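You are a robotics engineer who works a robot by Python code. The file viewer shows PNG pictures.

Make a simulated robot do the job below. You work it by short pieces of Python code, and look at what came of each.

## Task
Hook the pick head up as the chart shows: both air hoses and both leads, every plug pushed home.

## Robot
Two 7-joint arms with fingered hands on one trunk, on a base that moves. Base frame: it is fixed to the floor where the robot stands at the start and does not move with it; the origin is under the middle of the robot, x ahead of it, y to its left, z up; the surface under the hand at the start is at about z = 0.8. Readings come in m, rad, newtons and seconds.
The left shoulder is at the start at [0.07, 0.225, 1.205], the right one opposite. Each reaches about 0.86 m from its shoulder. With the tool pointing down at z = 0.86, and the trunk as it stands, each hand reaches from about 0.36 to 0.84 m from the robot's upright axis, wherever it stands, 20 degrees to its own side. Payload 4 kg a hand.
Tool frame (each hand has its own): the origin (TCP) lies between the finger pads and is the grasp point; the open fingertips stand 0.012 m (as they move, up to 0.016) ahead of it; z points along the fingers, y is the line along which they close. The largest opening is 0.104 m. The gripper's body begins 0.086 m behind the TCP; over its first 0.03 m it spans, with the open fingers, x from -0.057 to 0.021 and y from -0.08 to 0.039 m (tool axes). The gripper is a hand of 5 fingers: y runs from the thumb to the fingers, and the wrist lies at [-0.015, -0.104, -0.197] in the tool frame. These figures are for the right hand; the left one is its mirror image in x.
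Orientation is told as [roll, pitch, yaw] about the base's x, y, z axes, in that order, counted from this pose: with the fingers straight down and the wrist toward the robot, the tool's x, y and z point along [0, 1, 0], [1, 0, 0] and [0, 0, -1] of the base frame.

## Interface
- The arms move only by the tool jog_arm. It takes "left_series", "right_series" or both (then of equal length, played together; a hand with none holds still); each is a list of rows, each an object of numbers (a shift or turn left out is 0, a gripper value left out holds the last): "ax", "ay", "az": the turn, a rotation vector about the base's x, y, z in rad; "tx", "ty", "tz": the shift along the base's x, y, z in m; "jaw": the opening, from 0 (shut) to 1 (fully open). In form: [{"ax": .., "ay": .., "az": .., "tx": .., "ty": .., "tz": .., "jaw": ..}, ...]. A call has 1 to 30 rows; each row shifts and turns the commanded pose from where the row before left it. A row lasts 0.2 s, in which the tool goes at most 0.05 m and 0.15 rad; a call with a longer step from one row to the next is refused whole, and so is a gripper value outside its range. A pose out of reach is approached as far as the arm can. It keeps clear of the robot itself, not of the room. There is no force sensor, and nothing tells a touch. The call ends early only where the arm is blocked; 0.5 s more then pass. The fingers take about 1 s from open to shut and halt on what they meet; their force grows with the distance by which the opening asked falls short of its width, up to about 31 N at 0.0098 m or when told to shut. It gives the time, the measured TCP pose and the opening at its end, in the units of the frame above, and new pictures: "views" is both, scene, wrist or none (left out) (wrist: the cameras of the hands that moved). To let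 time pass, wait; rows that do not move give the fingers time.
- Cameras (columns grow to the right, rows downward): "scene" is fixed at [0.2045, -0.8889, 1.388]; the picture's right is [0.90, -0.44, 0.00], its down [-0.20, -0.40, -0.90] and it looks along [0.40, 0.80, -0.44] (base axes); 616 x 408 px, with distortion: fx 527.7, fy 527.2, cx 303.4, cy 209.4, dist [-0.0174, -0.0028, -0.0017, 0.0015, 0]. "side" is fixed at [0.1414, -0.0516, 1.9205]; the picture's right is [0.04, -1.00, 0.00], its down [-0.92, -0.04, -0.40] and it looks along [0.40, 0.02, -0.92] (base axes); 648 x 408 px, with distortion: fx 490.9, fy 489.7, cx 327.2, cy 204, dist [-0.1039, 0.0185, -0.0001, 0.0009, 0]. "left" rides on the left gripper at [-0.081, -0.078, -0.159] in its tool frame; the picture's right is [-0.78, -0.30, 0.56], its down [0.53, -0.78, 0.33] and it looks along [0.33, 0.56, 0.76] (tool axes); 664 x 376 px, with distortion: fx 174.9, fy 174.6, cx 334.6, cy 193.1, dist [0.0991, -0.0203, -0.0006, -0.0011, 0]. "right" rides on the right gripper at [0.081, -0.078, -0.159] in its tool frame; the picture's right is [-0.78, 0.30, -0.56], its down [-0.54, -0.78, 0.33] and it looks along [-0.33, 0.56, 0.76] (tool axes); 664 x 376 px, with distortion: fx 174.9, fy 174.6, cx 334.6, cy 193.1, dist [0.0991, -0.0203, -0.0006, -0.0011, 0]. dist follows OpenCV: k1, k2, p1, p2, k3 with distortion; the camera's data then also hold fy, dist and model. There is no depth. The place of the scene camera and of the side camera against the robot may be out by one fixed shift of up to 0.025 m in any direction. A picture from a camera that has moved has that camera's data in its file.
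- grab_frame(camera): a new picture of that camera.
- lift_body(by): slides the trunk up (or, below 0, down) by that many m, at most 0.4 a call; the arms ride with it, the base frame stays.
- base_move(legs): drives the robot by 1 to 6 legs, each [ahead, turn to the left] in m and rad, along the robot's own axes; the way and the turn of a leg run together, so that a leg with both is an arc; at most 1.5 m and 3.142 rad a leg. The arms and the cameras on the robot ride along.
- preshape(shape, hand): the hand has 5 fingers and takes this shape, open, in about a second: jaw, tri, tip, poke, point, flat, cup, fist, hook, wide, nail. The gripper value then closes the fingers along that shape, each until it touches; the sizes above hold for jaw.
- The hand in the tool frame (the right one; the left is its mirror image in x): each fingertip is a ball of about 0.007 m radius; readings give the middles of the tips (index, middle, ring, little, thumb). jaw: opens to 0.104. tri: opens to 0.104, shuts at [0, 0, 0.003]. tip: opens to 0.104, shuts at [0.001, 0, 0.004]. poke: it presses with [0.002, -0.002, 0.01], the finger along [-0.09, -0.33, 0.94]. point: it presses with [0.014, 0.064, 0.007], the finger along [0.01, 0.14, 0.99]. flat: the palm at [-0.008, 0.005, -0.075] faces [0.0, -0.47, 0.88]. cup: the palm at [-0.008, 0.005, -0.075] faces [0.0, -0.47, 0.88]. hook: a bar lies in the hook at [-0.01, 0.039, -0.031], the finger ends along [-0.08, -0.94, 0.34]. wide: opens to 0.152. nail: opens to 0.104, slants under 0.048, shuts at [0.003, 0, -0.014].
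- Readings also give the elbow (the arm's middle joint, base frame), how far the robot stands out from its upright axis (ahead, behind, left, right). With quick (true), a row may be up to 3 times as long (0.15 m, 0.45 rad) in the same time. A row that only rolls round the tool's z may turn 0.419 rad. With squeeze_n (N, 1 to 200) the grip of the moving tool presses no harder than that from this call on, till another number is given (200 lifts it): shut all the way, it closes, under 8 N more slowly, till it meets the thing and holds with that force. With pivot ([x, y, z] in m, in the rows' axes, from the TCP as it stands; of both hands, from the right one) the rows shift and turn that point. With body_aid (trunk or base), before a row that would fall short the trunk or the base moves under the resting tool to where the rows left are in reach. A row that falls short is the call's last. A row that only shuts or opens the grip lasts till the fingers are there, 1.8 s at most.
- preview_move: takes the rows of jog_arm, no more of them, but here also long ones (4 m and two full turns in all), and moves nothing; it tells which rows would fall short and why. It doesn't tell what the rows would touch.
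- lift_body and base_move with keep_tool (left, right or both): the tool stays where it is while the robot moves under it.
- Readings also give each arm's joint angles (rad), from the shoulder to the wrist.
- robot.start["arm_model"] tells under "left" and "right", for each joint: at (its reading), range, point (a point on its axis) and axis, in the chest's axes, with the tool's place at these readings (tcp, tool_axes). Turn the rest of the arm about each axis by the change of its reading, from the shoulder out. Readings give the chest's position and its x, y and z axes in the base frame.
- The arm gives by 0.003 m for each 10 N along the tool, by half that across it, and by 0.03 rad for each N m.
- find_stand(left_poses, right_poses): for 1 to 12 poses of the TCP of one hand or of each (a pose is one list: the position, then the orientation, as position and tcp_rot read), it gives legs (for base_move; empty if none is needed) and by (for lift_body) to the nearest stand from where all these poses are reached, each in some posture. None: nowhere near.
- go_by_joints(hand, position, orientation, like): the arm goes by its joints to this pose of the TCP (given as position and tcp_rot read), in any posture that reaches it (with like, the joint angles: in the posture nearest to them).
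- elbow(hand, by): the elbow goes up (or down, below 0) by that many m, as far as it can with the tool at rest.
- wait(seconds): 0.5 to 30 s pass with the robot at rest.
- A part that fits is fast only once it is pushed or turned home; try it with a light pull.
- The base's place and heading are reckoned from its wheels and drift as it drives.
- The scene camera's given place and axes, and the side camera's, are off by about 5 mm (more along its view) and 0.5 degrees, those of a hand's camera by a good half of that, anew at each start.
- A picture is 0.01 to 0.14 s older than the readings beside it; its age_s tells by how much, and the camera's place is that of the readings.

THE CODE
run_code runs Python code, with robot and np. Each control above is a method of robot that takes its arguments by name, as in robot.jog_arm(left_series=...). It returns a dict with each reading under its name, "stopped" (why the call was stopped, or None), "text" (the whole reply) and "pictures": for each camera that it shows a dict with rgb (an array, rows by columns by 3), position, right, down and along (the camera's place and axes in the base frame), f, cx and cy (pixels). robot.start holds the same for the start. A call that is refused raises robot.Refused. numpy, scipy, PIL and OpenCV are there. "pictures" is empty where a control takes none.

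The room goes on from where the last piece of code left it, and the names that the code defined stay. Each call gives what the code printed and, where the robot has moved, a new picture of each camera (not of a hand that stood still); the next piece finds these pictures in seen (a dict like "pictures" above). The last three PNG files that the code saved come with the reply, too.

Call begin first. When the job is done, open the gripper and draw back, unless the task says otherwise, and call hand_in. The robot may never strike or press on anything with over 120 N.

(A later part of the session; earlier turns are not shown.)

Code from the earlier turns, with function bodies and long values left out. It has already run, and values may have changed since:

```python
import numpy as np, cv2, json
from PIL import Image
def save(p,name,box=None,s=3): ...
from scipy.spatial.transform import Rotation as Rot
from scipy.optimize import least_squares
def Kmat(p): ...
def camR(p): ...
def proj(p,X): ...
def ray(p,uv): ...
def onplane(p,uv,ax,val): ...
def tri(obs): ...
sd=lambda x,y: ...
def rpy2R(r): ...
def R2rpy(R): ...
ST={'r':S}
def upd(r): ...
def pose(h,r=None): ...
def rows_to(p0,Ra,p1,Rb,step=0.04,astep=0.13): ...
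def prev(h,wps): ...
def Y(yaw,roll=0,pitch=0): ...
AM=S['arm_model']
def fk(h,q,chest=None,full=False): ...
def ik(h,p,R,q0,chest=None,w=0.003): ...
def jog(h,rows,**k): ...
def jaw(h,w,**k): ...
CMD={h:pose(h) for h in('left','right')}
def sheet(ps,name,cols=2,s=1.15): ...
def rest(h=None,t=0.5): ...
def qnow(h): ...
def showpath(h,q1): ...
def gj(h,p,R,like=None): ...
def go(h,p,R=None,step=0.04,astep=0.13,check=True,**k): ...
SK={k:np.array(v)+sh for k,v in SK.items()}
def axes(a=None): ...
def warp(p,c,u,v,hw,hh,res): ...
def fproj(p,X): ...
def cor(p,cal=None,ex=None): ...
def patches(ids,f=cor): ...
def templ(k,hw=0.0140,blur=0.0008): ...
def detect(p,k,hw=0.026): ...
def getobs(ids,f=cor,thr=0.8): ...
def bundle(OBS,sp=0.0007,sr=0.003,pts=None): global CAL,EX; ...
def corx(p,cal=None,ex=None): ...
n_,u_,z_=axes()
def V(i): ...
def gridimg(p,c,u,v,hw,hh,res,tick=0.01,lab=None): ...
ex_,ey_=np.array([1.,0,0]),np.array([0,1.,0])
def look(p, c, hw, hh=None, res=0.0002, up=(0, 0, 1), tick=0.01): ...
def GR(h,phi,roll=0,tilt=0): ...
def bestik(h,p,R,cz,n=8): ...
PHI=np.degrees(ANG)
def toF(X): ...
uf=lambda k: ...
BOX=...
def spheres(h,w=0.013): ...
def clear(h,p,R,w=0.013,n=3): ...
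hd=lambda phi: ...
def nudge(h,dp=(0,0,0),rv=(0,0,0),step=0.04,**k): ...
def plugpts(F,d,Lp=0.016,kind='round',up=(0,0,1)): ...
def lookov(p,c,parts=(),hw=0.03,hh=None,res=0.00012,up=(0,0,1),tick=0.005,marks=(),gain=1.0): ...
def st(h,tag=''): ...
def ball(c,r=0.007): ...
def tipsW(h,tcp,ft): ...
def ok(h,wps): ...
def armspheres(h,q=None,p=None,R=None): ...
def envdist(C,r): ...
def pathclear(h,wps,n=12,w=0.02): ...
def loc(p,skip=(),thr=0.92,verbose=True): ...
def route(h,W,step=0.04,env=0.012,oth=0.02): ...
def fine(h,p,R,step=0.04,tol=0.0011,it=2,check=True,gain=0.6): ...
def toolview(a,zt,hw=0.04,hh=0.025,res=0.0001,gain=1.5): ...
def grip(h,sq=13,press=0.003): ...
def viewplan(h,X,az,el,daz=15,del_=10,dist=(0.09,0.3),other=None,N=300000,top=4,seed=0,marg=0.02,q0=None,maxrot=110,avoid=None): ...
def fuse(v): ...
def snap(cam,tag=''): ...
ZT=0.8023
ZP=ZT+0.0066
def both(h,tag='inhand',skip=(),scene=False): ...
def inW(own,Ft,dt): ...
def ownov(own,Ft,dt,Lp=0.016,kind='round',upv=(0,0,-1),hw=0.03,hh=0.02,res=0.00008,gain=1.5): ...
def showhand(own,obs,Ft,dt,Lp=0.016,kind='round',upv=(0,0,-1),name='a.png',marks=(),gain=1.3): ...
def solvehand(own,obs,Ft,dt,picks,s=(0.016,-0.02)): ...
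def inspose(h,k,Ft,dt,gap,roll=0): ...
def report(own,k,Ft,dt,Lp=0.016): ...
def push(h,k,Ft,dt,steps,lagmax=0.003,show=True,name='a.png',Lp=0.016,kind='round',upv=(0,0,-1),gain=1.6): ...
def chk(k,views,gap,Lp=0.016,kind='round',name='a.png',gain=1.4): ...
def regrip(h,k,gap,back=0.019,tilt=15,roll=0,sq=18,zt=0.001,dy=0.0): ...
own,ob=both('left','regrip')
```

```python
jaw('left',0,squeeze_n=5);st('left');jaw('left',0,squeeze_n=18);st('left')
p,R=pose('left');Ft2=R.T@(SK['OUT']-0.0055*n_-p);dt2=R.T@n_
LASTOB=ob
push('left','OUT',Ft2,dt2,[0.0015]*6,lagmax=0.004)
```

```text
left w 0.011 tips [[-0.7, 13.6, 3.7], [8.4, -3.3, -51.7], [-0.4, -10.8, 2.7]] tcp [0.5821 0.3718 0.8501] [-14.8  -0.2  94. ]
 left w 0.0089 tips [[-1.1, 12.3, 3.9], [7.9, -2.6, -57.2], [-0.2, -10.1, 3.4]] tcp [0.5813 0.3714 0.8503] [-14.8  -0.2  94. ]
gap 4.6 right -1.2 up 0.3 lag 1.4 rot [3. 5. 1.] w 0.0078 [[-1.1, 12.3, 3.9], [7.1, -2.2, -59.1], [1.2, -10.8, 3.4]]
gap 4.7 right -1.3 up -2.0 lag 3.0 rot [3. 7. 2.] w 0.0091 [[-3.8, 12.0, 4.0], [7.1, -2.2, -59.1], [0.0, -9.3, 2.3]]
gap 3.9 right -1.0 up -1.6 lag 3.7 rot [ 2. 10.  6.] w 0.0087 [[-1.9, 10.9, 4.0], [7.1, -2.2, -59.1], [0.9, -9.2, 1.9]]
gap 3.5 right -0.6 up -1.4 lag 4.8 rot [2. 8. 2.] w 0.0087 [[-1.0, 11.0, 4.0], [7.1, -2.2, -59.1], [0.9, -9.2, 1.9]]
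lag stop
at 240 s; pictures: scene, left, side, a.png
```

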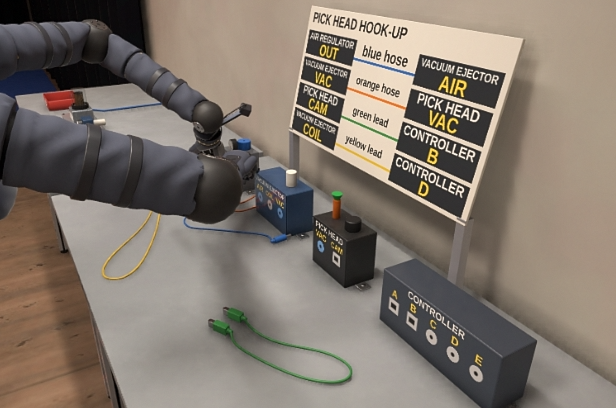

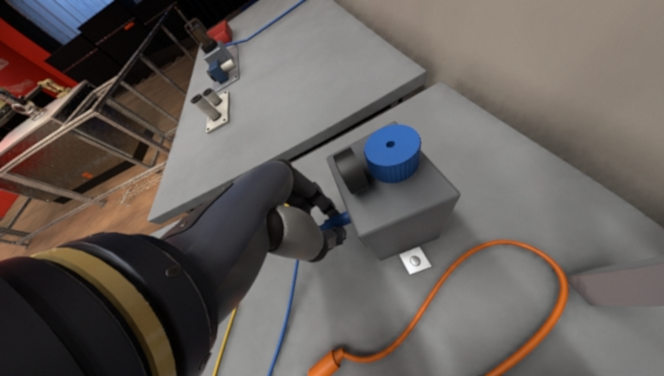

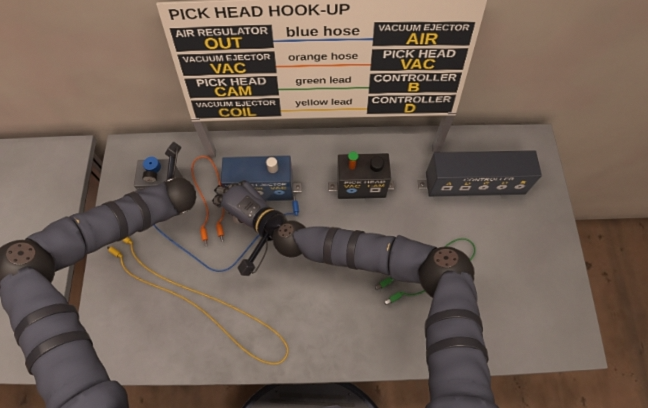

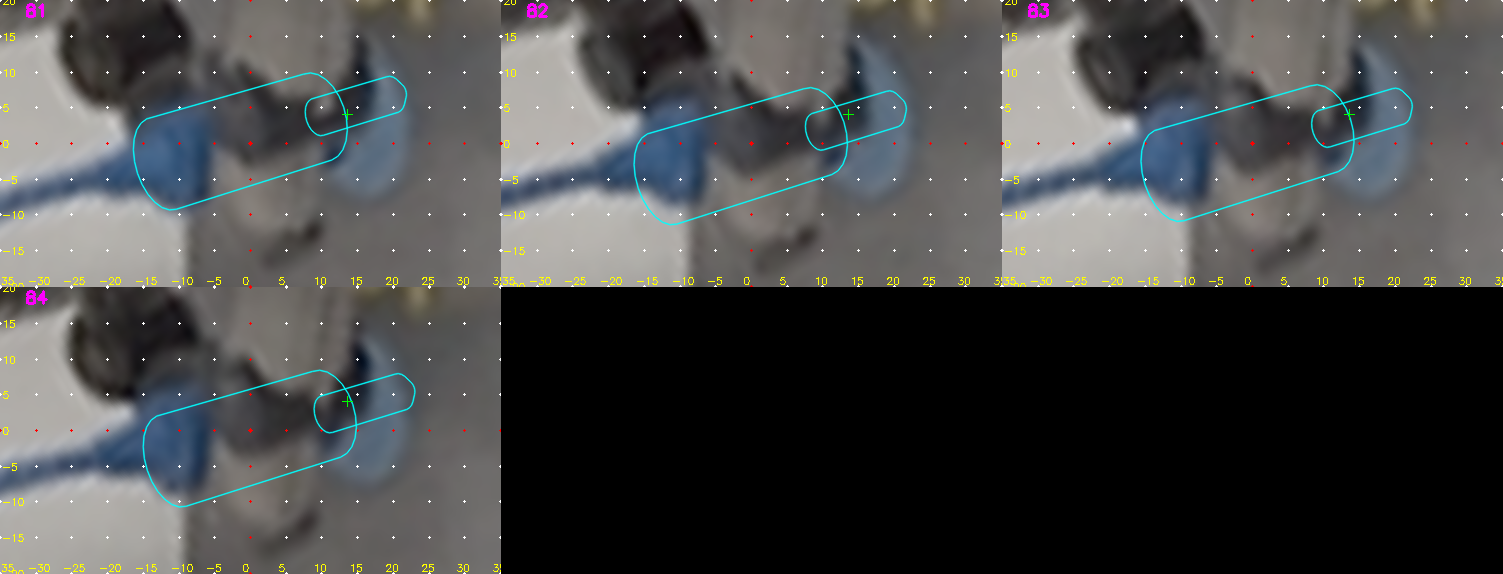

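```python
push('left','OUT',Ft2,dt2,[-0.004*n_-0.002*z_,-0.002,-0.002,-0.002,-0.002],lagmax=0.01)
own=snap('left');Image.fromarray(lookov(cor(own),SK['OUT']-0.015*n_,plugpts(SK['OUT']-0.0055*n_,n_,0.0055),0.03,0.02,0.00008,gain=1.4,marks=[SK['OUT']])).save('b.png')
```

```text
gap 3.9 right -0.2 up -1.5 lag 1.2 rot [ 4.  3. -2.] w 0.0087 [[-1.0, 11.0, 4.0], [7.1, -2.2, -59.1], [0.3, -8.5, 2.0]]
gap 4.4 right 0.6 up -2.2 lag -0.3 rot [ 4.  3. -2.] w 0.0083 [[-1.0, 11.0, 4.0], [7.1, -2.2, -59.1], [-2.6, -10.1, 3.2]]
gap 4.6 right 0.7 up -2.5 lag -2.1 rot [ 4.  3. -2.] w 0.0082 [[-1.0, 11.0, 4.0], [7.1, -2.2, -59.1], [-2.6, -10.1, 3.2]]
gap 6.6 right 1.2 up -2.1 lag -2.1 rot [ 4.  3. -2.] w 0.008 [[-1.0, 11.0, 4.0], [7.1, -2.2, -59.1], [-2.9, -10.6, 3.0]]
gap 8.7 right -0.1 up -2.6 lag -2.0 rot [ 2.  3. -2.] w 0.009 [[-2.9, 9.6, 3.1], [7.1, -2.2, -59.1], [-4.3, -8.2, 1.5]]
at 244 s; pictures: scene, left, side, a.png, b.png
```

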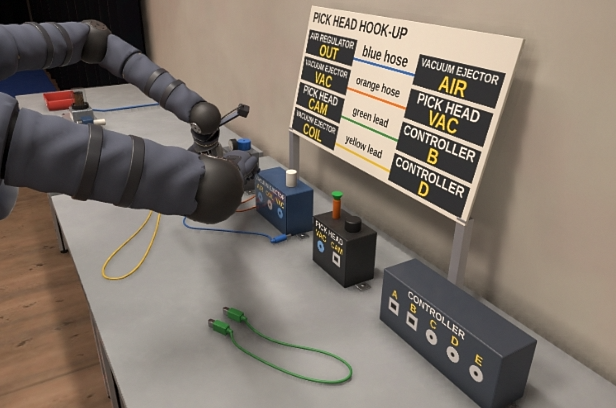

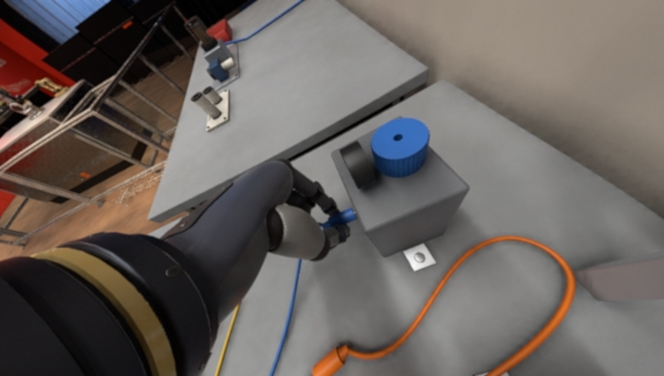

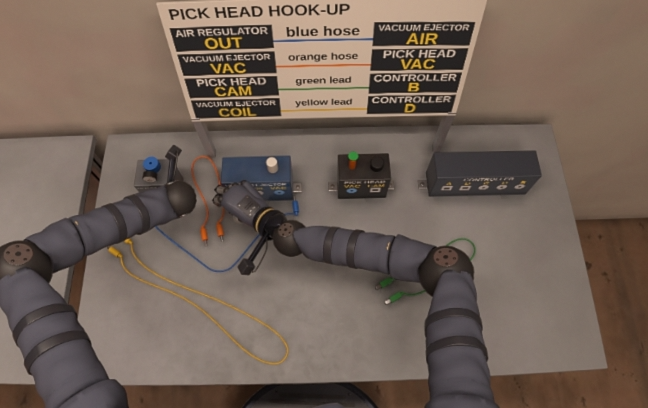

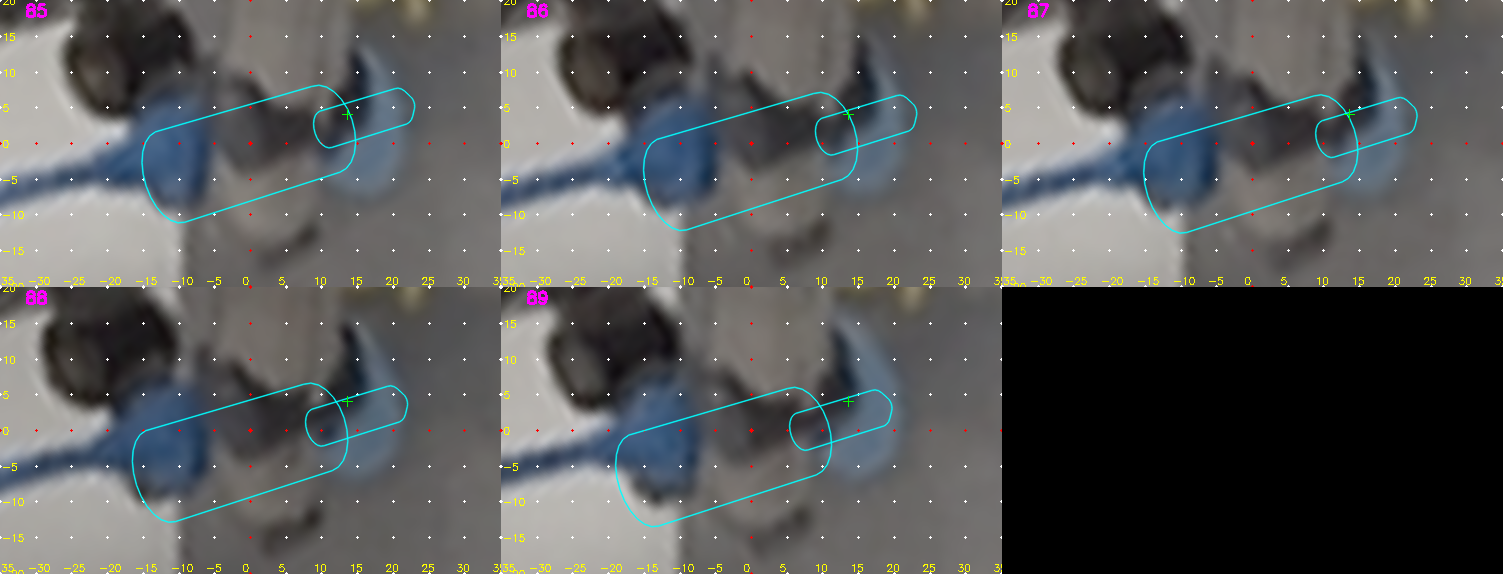

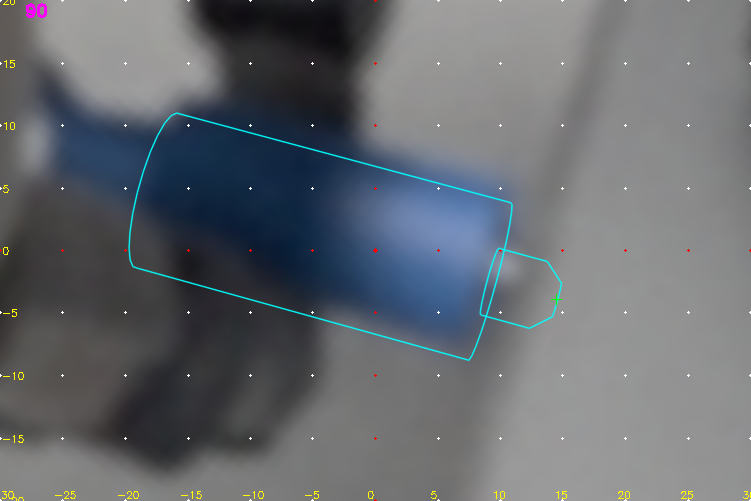

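```python
nudge('left',0.004*n_+0.001*z_,step=0.003)
jaw('left',0.024,squeeze_n=200);st('left')
nudge('left',-0.004*n_+0.012*z_,step=0.006);nudge('left',-0.02*n_+0.02*z_,step=0.01)
own,ob=both('left','chk');chk('OUT',[own,ob],0.0055)
```

```text
left w 0.0237 tips [[-0.2, 18.9, 3.8], [8.6, -3.5, -47.8], [-0.2, -19.8, 3.5]] tcp [0.5812 0.3704 0.8497] [-14.8  -0.1  94. ]
loc 92 [('COIL', [0.8, -0.1]), ('EVAC', [0.8, 0.0])] [-0.   0.7  0.1  0.6 -0.   0.3]
at 250 s; pictures: scene, left, side, a.png
```

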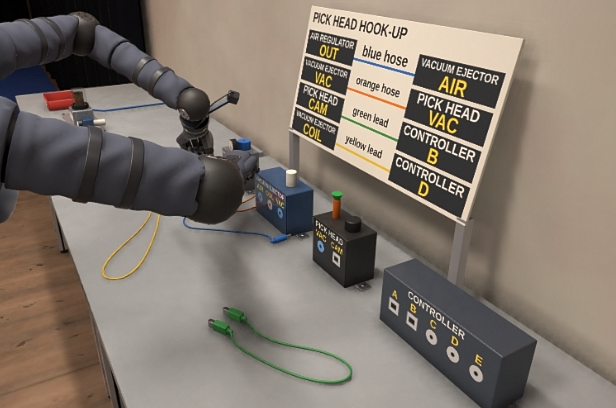

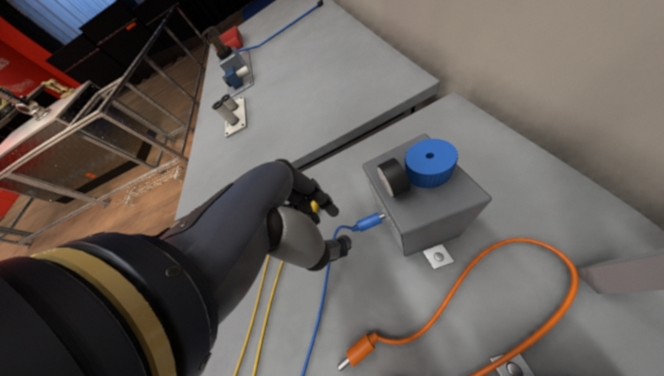

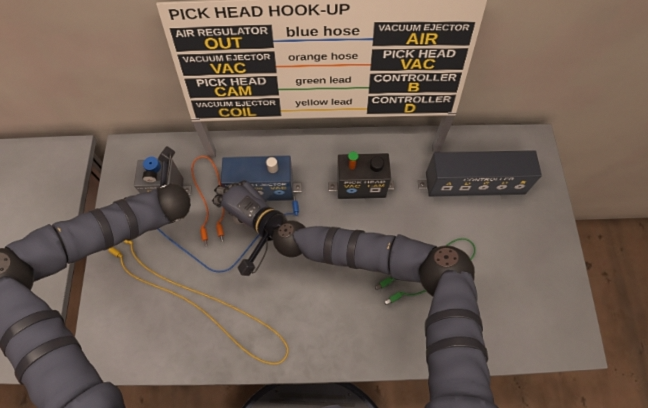

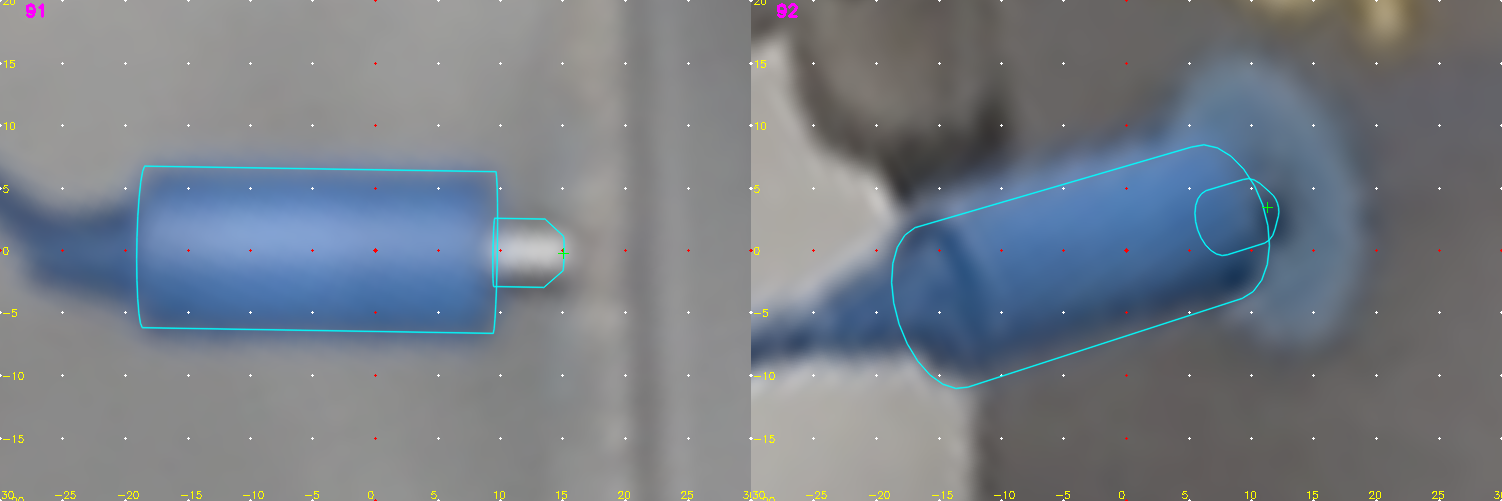

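```python
tg,R=regrip('left','OUT',0.0055,back=0.0365,tilt=30,zt=0.003)
jaw('left',0,squeeze_n=5);st('left');jaw('left',0,squeeze_n=10);st('left')
own,ob=both('left','regrip');chk('OUT',[own,ob],0.0055,name='b.png')
p,R=pose('left');Ft2=R.T@(SK['OUT']-0.0055*n_-p);dt2=R.T@n_
LASTOB=ob
push('left','OUT',Ft2,dt2,[0.002]*6,lagmax=0.006)
```

```text
[(22.0, 'reg', 'idx'), (34.6, 'table', 'mid'), (37.7, 'knob', 'idx2')]
left fine [0.5454 0.3698 0.8737] err [-1.5 -0.1 -0.4] [4. 1. 1.] elb [0.2724, 0.4827, 1.1649]
left fine [0.563  0.371  0.8521] err [-0.3 -0.1 -0.3] [4. 1. 1.] elb [0.2787, 0.473, 1.1457]
 left w 0.0 tips [[-2.0, 5.7, 5.0], [7.6, -3.3, -49.8], [0.1, -12.2, 3.1]] tcp [0.5629 0.3714 0.8525] [-30.   -0.2  94. ]
 left w 0.0 tips [[-1.7, 6.4, 5.2], [8.1, -4.2, -56.4], [0.2, -10.1, 2.7]] tcp [0.5633 0.371  0.8524] [-30.   -0.2  94. ]
loc 94 [('COIL', [0.9, -0.1]), ('EVAC', [0.9, 0.0])] [-0.   0.8  0.   0.8  0.   0.4]
gap 6.0 right -0.3 up -1.1 lag 2.5 rot [6. 3. 1.] w 0.0 [[-1.7, 6.4, 5.2], [8.0, -1.7, -58.9], [0.2, -10.1, 2.7]]
gap 4.5 right -0.6 up 0.8 lag 3.0 rot [6. 4. 3.] w 0.0 [[-1.7, 6.4, 5.2], [8.0, -1.7, -58.9], [0.6, -10.0, 3.3]]
gap 2.3 right -0.8 up -0.5 lag 2.8 rot [6. 4. 3.] w 0.0 [[-1.7, 6.4, 5.2], [8.0, -1.7, -58.9], [0.6, -10.0, 3.3]]
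gap 1.4 right -0.1 up -1.2 lag 3.9 rot [3. 5. 3.] w 0.0 [[-1.4, 6.9, 5.3], [8.0, -1.7, -58.9], [1.8, -10.5, 3.6]]
gap 0.9 right -0.5 up -0.5 lag 5.4 rot [3. 5. 3.] w 0.0 [[-1.4, 6.9, 5.3], [8.0, -1.7, -58.9], [1.8, -10.5, 3.6]]
gap -2.4 right -0.1 up -2.2 lag 4.1 rot [4. 5. 4.] w 0.0 [[-1.4, 6.9, 5.3], [8.0, -1.7, -58.9], [2.6, -8.7, 3.2]]
at 258 s; pictures: scene, left, side, b.png, a.png
```

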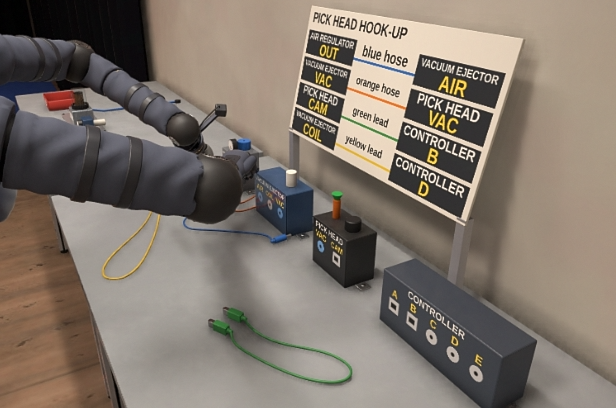

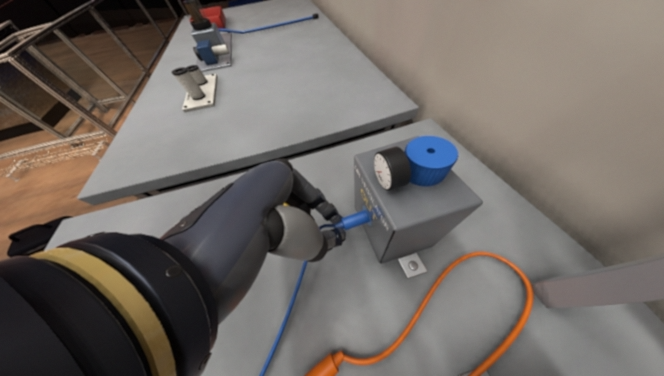

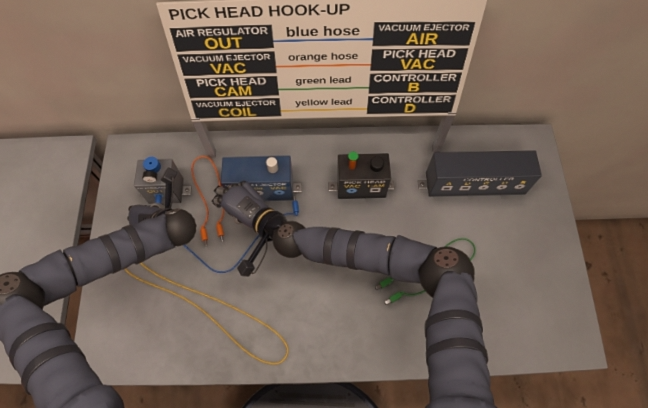

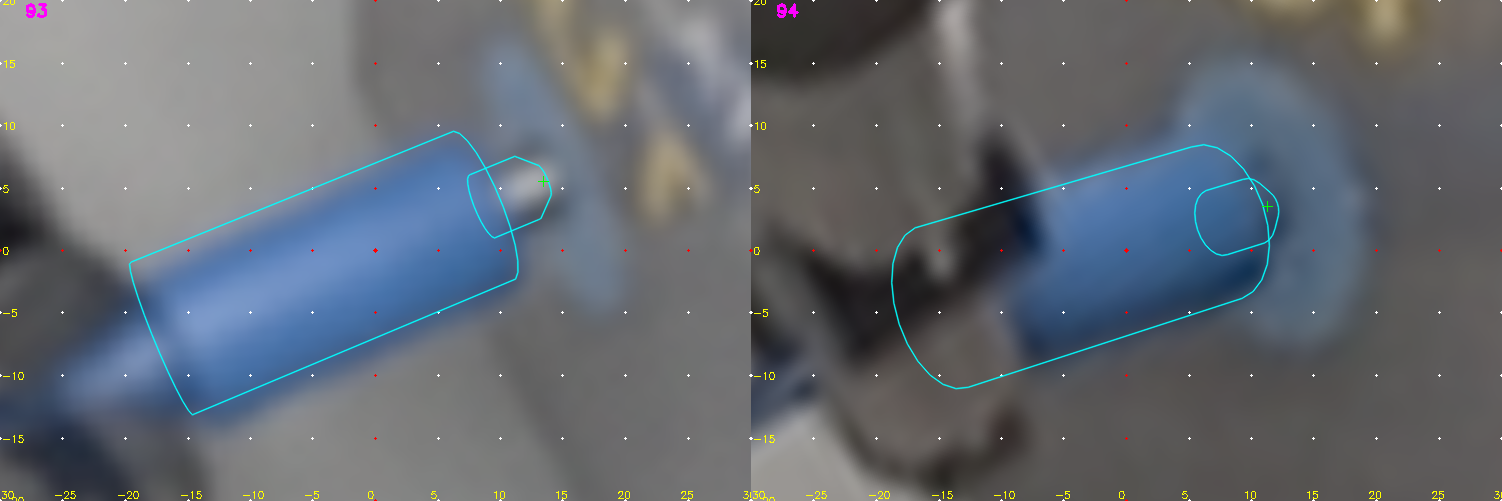

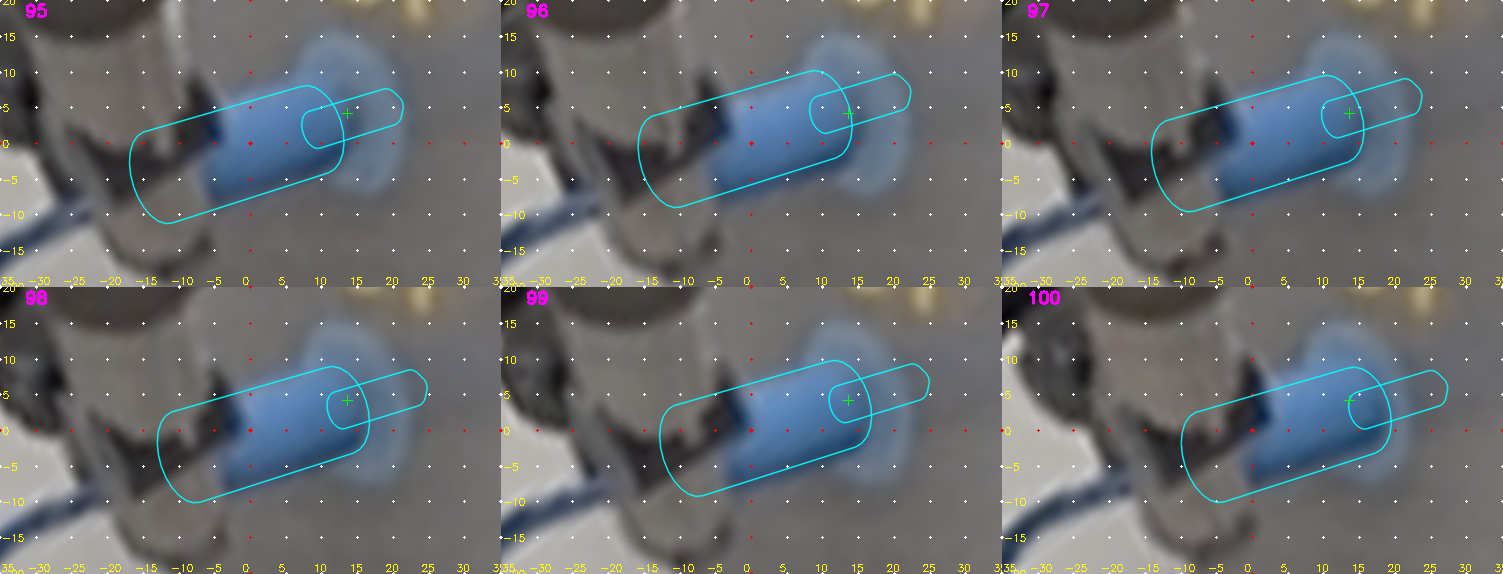

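```python
push('left','OUT',Ft2,dt2,[0.0015]*2,lagmax=0.0065,name='b.png')
def release(h,lag=None):
    p,R=pose(h);e=(CMD[h][0]-p)@n_
    nudge(h,-(e+0.0005)*n_,step=0.004)
    jaw(h,0.024,squeeze_n=200);st(h,'released')
    R=CMD[h][1];nudge(h,-0.003*n_+0.012*z_,step=0.006)
release('left')
R=GR('left',PHI,0,0)
go('left',SK['OUT']-0.085*n_+0.045*z_,R,step=0.02)
own,ob=both('left','chk');chk('OUT',[own,ob],0.0)
```

```text
gap -2.4 right -0.1 up -1.9 lag 5.6 rot [4. 5. 4.] w 0.0 [[-1.4, 6.9, 5.3], [8.0, -1.7, -58.9], [2.6, -8.7, 3.2]]
gap -3.3 right -0.0 up 0.3 lag 6.2 rot [4. 7. 4.] w 0.0 [[-1.4, 6.9, 5.3], [8.0, -1.7, -58.9], [2.6, -8.7, 3.2]]
released left w 0.0274 tips [[-0.6, 18.8, 3.6], [8.0, -3.7, -48.1], [-0.9, -21.3, 3.1]] tcp [0.5723 0.3727 0.8532] [-30.    0.1  93.7]
left at [0.522  0.3707 0.8957] [ 0.2  0.2 93.9] err mm [0.1 2.5 0.4] mrad [-4.  4. -0.] elb [0.2907, 0.4673, 1.175] w 0.0275
loc 104 [('COIL', [1.5, -0.4]), ('EVAC', [1.4, -0.4])] [-0.1  1.4  0.4  0.1 -0.3  0.6]
at 265 s; pictures: scene, left, side, b.png, a.png
```

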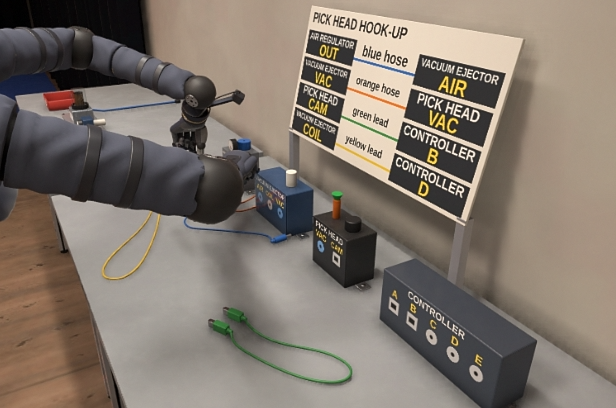

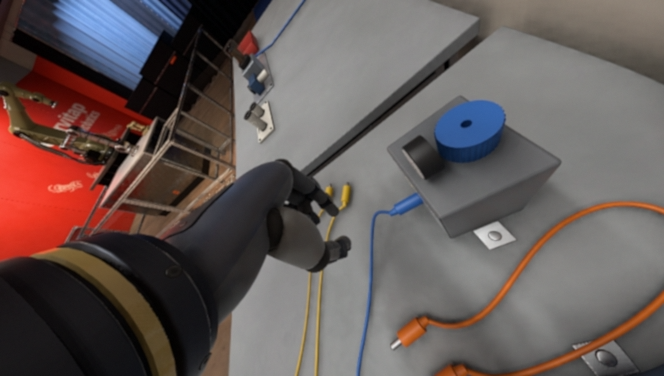

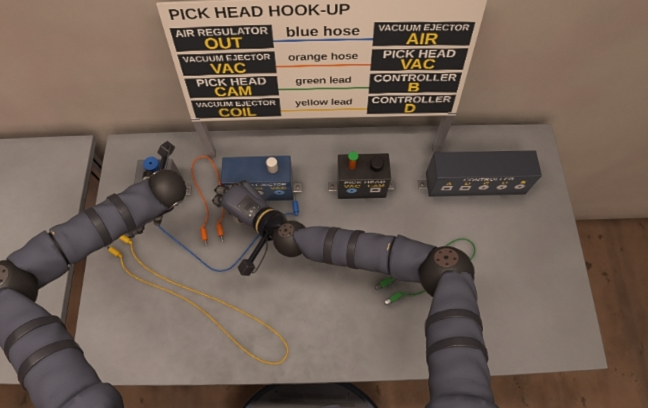

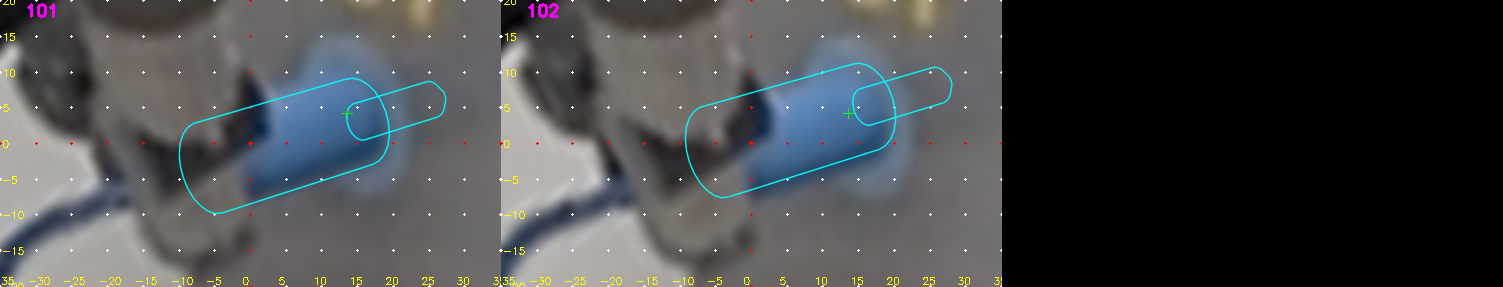

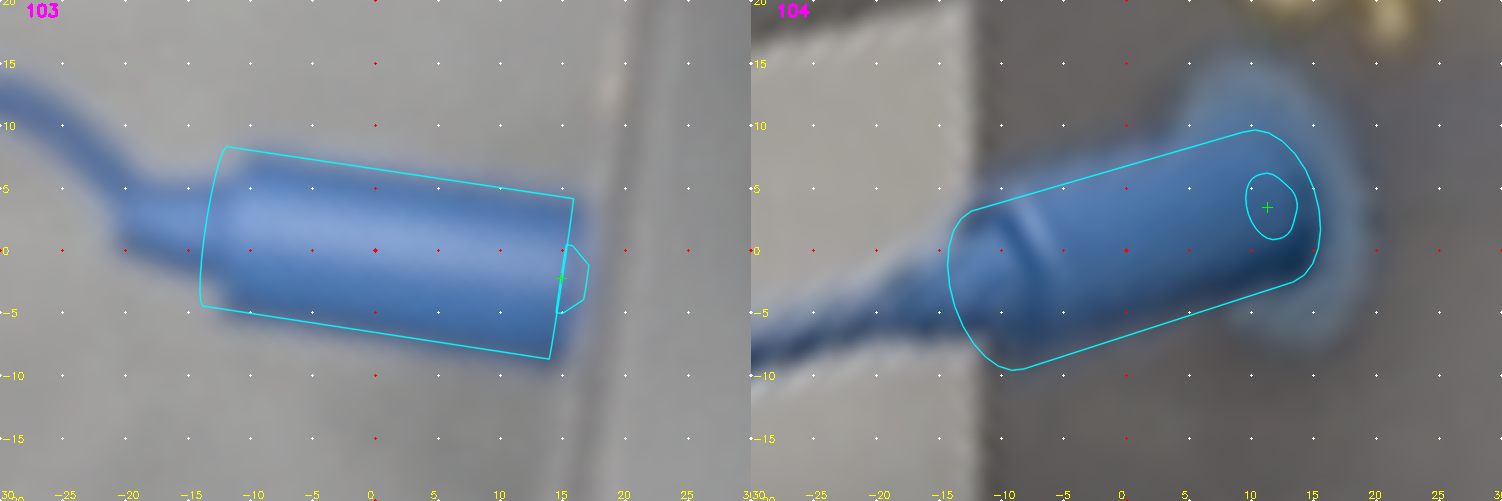

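```python
route('right',[([0.55,0.05,0.92],Y(25,0,-25)),([0.55,-0.08,0.90],Y(-15,0,-15))])
rest();a=snap('right','loc');s_=snap('side','loc')
sheet([gridimg(loc(x),[0.60,0.05,ZP],-ey_,ex_,0.05,0.05,0.00014) for x in(a,s_)],'a.png',2,1)
```

```text
route right 0.019 0.1 ok
right at [0.5496 0.0493 0.9211] [ -0.1 -24.9  25. ] err mm [-0.4 -0.7  1.1] mrad [-2.  2. -1.] elb [0.3698, -0.3415, 1.1363] w 0.0078
right at [ 0.5513 -0.0797  0.8996] [  0.3 -14.7 -14.7] err mm [ 1.3  0.3 -0.4] mrad [7. 3. 6.] elb [0.3573, -0.3583, 1.1213] w 0.0078
loc 105 [('COIL', [0.6, 0.1]), ('EVAC', [0.4, 0.2]), ('PVAC', [0.0, 0.5])] [-0.4  0.2  0.   1.4  0.4  0.2]
loc 106 [('COIL', [0.1, -0.0]), ('EVAC', [-0.1, 0.2]), ('PVAC', [0.0, -0.2]), ('CAM', [-0.1, 0.3]), ('B', [0.0, -0.6]), ('C', [0.1, 0.4]), ('D', [0.2, -0.3]), ('E', [-0.0, -0.2])] [0. 0. 0. 0. 0. 0.]
at 268 s; pictures: scene, right, side, a.png
```

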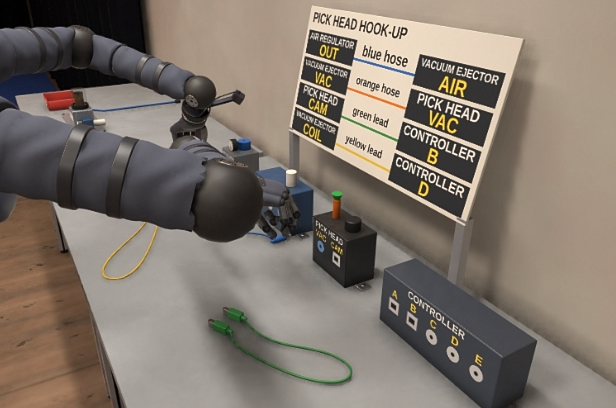

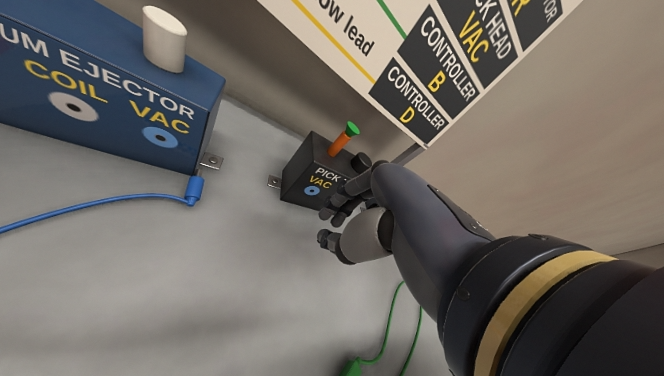

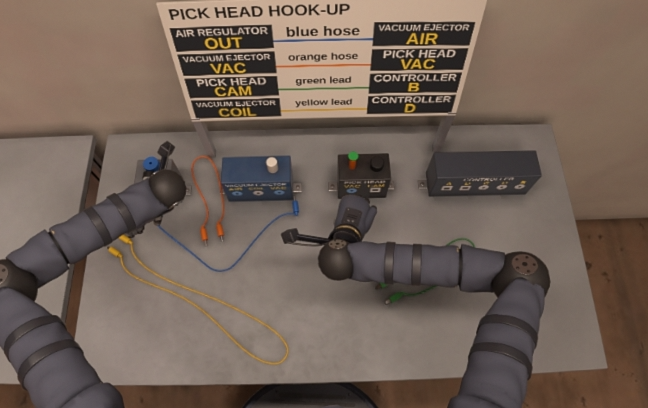

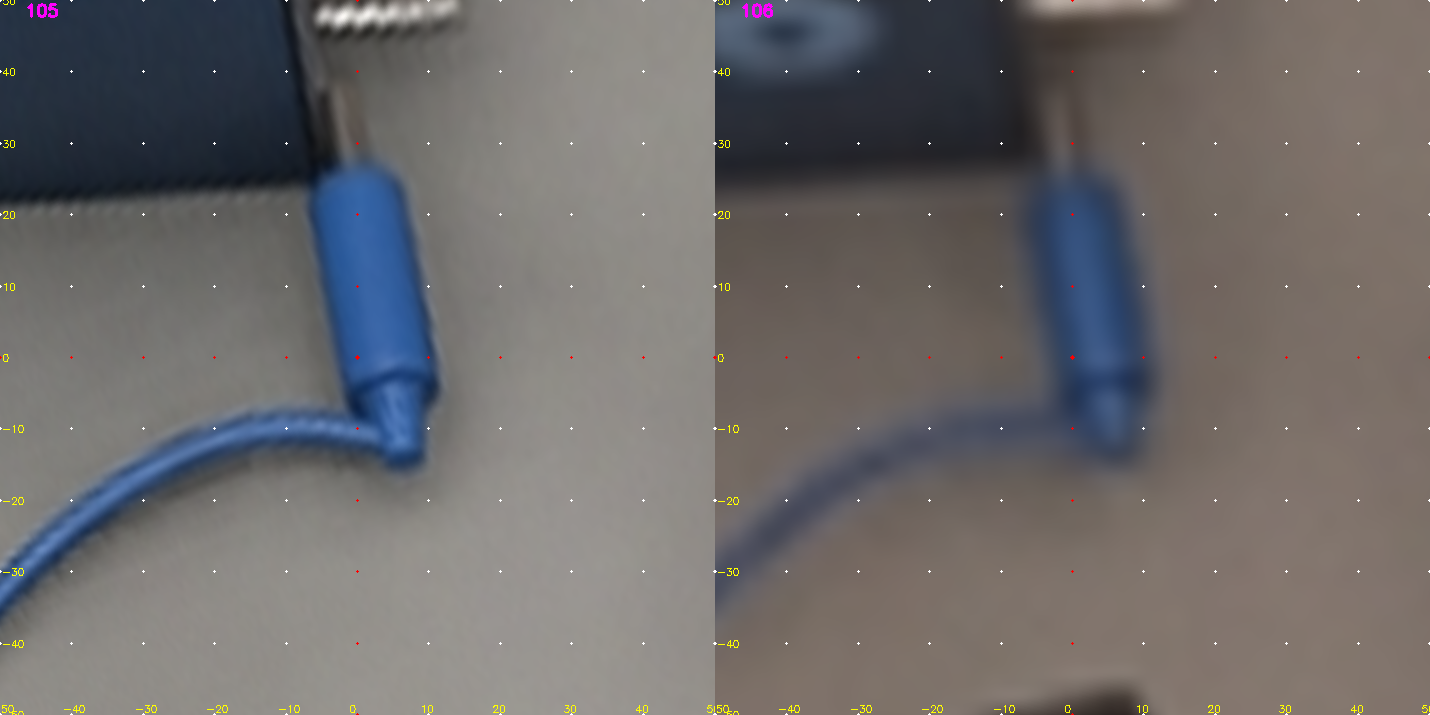

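```python
_sph=spheres
def spheres(h,w=0.013):
    nm,A=_sph(h,w);A=A.copy();sg=1 if h=='right' else -1
    if ST['r'][h+'_shape']=='tip':
        for k,v in {'idx':(0,w/2+.007,.004,.007),'idx2':(.002,w/2+.013,-.016,.008),'idx3':(.004,w/2+.024,-.04,.009),'mid':(-.009,-.004,-.047,.008),'mid2':(-.011,.008,-.033,.009),'mid3':(-.012,.025,-.045,.01)}.items():
            A[nm.index(k)]=(sg*v[0],)+v[1:]
    return nm,A
BOX['table']=([-0.42,-2,0.7],[0.3,0.72,ZT])
route('right',[([0.54,-0.27,0.93],Y(10,0,-20))])
F=np.array([0.6235,0.050,ZP]);phi=9;R=GR('left',phi,0,25)
tg=F-0.015*hd(phi)-0.0035*R[:,2]
print(tg,clear('left',tg,R,0.026,4))
W=[([0.52,0.25,0.92],GR('left',PHI,0,15)),([tg[0]-0.02,tg[1],0.87],R),([tg[0],tg[1],0.84],R)]
print(ok('left',W+[([tg[0],tg[1],0.806],R)]))
route('left',W,env=0.008);print(qnow('left'))
```

```text
route right 0.061 0.177 ok
right at [ 0.5395 -0.2707  0.9287] [ -0.  -19.8  10.2] err mm [-0.5 -0.7 -1.3] mrad [-1.  4.  3.] elb [0.1807, -0.5339, 1.18] w 0.0078
[0.6072 0.0474 0.8121] [(-0.9, 'table', 'idx'), (14.9, 'ej', 'idx'), (44.5, 'cup', 'cam'), (60.3, 'ph', 'th3')]
left hand would fall short: row 2 (row 2: joint 6, 7 at its end (1 is at the shoulder); short by 0.098 m and 0.087 rad; another posture of the arm reaches the last pose; 
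route left 0.015 0.118 left hand would fall short: row 2 (row 2: joint 6, 7 at its end (1 is at the shoulder); short by 0.098 m and 0.087 rad; another posture of the arm reaches the last pose; 
Traceback (most recent call last):
  File "code61", line 16, in <module>
    route('left',W,env=0.008);print(qnow('left'))
    ~~~~~^^^^^^^^^^^^^^^^^^^^
  File "code38", line 5, in route
    if de<env or do<oth or t!='ok': raise RuntimeError('route refused')
                                    ^^^^^^^^^^^^^^^^^^^^^^^^^^^^^^^^^^^
RuntimeError: route refused
at 270 s; pictures: scene, right, side
```

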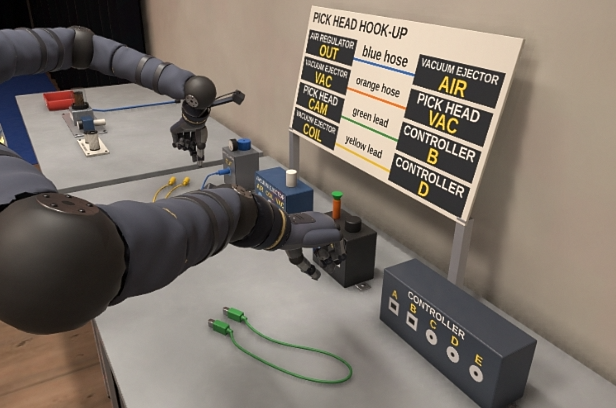

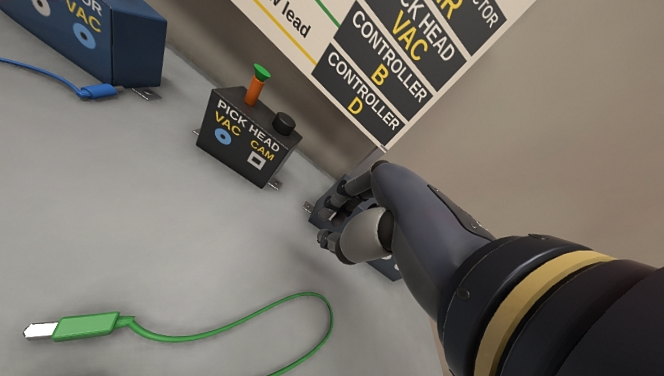

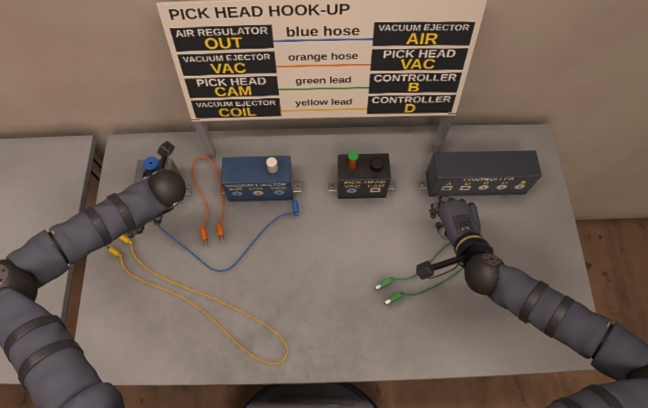

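```python
def marg(h,p,R,q0=None):
    rg=np.array(AM[h]['range']);mid=rg.mean(1);half=(rg[:,1]-rg[:,0])/2
    q0=np.array([1.45,0.2,-1.9,1.3,1.1,-1.8,2.6]) if q0 is None else q0
    def f(q):
        a,B=fk(h,q);return np.r_[a-p,0.3*Rot.from_matrix(B@R.T).as_rotvec(),0.002*((q-mid)/half)**5]
    r=least_squares(f,q0,bounds=(rg[:,0],rg[:,1]),max_nfev=60)
    return (round(float(np.min(half-abs(r.x-mid))),2) if np.linalg.norm(r.fun[:6])<1e-3 else None)
for h in('left','right'):
    print(h,'pick',[(t,marg(h,np.array([0.607,0.047,0.812]),GR(h,9,0,t))) for t in(0,8,15,25)])
for h,k in[('left','AIR'),('left','COIL'),('left','EVAC'),('right','EVAC'),('right','PVAC'),('right','CAM'),('right','B'),('right','D')]:
    sg=-1 if h=='left' else 1
    print(h,k,[((t,ro),marg(h,SK[k]-0.04*n_,GR(h,PHI,sg*ro,t))) for t in(0,15,30) for ro in(0,15,30)])
```

```text
left pick [(0, 0.1), (8, 0.23), (15, 0.2), (25, 0.1)]
right pick [(0, None), (8, None), (15, 0.1), (25, 0.16)]
left AIR [((0, 0), 0.33), ((0, 15), 0.41), ((0, 30), 0.52), ((15, 0), 0.13), ((15, 15), 0.28), ((15, 30), 0.4), ((30, 0), 0.0), ((30, 15), 0.18), ((30, 30), 0.45)]
left COIL [((0, 0), 0.32), ((0, 15), 0.36), ((0, 30), 0.45), ((15, 0), 0.09), ((15, 15), 0.25), ((15, 30), 0.37), ((30, 0), 0.0), ((30, 15), 0.17), ((30, 30), 0.39)]
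left EVAC [((0, 0), 0.29), ((0, 15), 0.34), ((0, 30), 0.4), ((15, 0), 0.08), ((15, 15), 0.21), ((15, 30), 0.31), ((30, 0), 0.0), ((30, 15), 0.12), ((30, 30), 0.35)]
right EVAC [((0, 0), None), ((0, 15), 0.07), ((0, 30), 0.3), ((15, 0), None), ((15, 15), 0.23), ((15, 30), 0.36), ((30, 0), 0.07), ((30, 15), 0.21), ((30, 30), 0.39)]
right PVAC [((0, 0), 0.32), ((0, 15), 0.45), ((0, 30), 0.57), ((15, 0), 0.21), ((15, 15), 0.31), ((15, 30), 0.43), ((30, 0), 0.05), ((30, 15), 0.22), ((30, 30), 0.45)]
right CAM [((0, 0), 0.34), ((0, 15), 0.46), ((0, 30), 0.58), ((15, 0), 0.26), ((15, 15), 0.35), ((15, 30), 0.48), ((30, 0), 0.11), ((30, 15), 0.27), ((30, 30), 0.55)]
right B [((0, 0), 0.43), ((0, 15), 0.55), ((0, 30), 0.64), ((15, 0), 0.42), ((15, 15), 0.59), ((15, 30), 0.82), ((30, 0), 0.42), ((30, 15), 0.64), ((30, 30), 0.8)]
right D [((0, 0), 0.52), ((0, 15), 0.62), ((0, 30), 0.66), ((15, 0), 0.55), ((15, 15), 0.75), ((15, 30), 0.9), ((30, 0), 0.61), ((30, 15), 0.75), ((30, 30), 1.1)]
at 270 s; pictures: none, as the robot has not moved
```

```python
R=GR('left',7,0,10)
tg=F-0.016*hd(phi)-0.0035*R[:,2]
print(tg,clear('left',tg,R,0.026,4))
W=[([0.54,0.25,0.92],GR('left',PHI,0,0)),([tg[0]-0.03,tg[1],0.87],R),([tg[0],tg[1],0.84],R)]
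print(ok('left',W+[([tg[0],tg[1],0.806],R)]))
route('left',W,env=0.004);print(qnow('left'))
fine('left',[tg[0],tg[1],0.816],R,step=0.008)
rest();a=snap('left','pick');b=snap('right','pick');loc(b);st('left')
sheet([lookov(V(x['id']),F-0.01*hd(phi),plugpts(F,hd(phi)),0.04,0.03,0.00011,gain=1.5) for x in(a,b)],'a.png',2,1)
```

```text
[0.6071 0.0474 0.8123] [(-0.9, 'table', 'idx'), (15.3, 'ej', 'idx'), (33.9, 'cup', 'cam'), (41.2, 'muf', 'kn')]
ok
route left 0.015 0.147 ok
left at [0.5401 0.2491 0.9192] [ 0.1  0.1 93.9] err mm [ 0.1 -0.9 -0.8] mrad [-1.  2. -0.] elb [0.3577, 0.388, 1.2001] w 0.0275
left at [0.5753 0.0483 0.8707] [-9.6 -0.2 96.8] err mm [-1.8  0.9  0.7] mrad [ 3.  7. -3.] elb [0.3957, 0.1986, 1.1491] w 0.0275
left at [0.607  0.0469 0.8403] [-9.8  0.  96.8] err mm [-0.1 -0.5  0.3] mrad [-0.  4. -4.] elb [0.3848, 0.1701, 1.1199] w 0.0275
[ 1.309 -0.105 -1.74   0.82   1.045 -1.806  2.719]
left fine [0.6071 0.0476 0.816 ] err [0.  0.2 0. ] [-0.  2. -4.] elb [0.3775, 0.1601, 1.0991]
loc 108 [('PVAC', [-0.4, 1.5]), ('CAM', [-0.6, 1.4])] [-0.3 -0.5 -0.5 -2.   1.5  0.1]
 left w 0.0275 tips [[-0.9, 18.2, 4.5], [8.0, -3.7, -48.1], [-0.9, -21.3, 3.1]] tcp [0.6083 0.0476 0.8137] [-9.9  0.  96.8]
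at 275 s; pictures: scene, left, side, a.png
```

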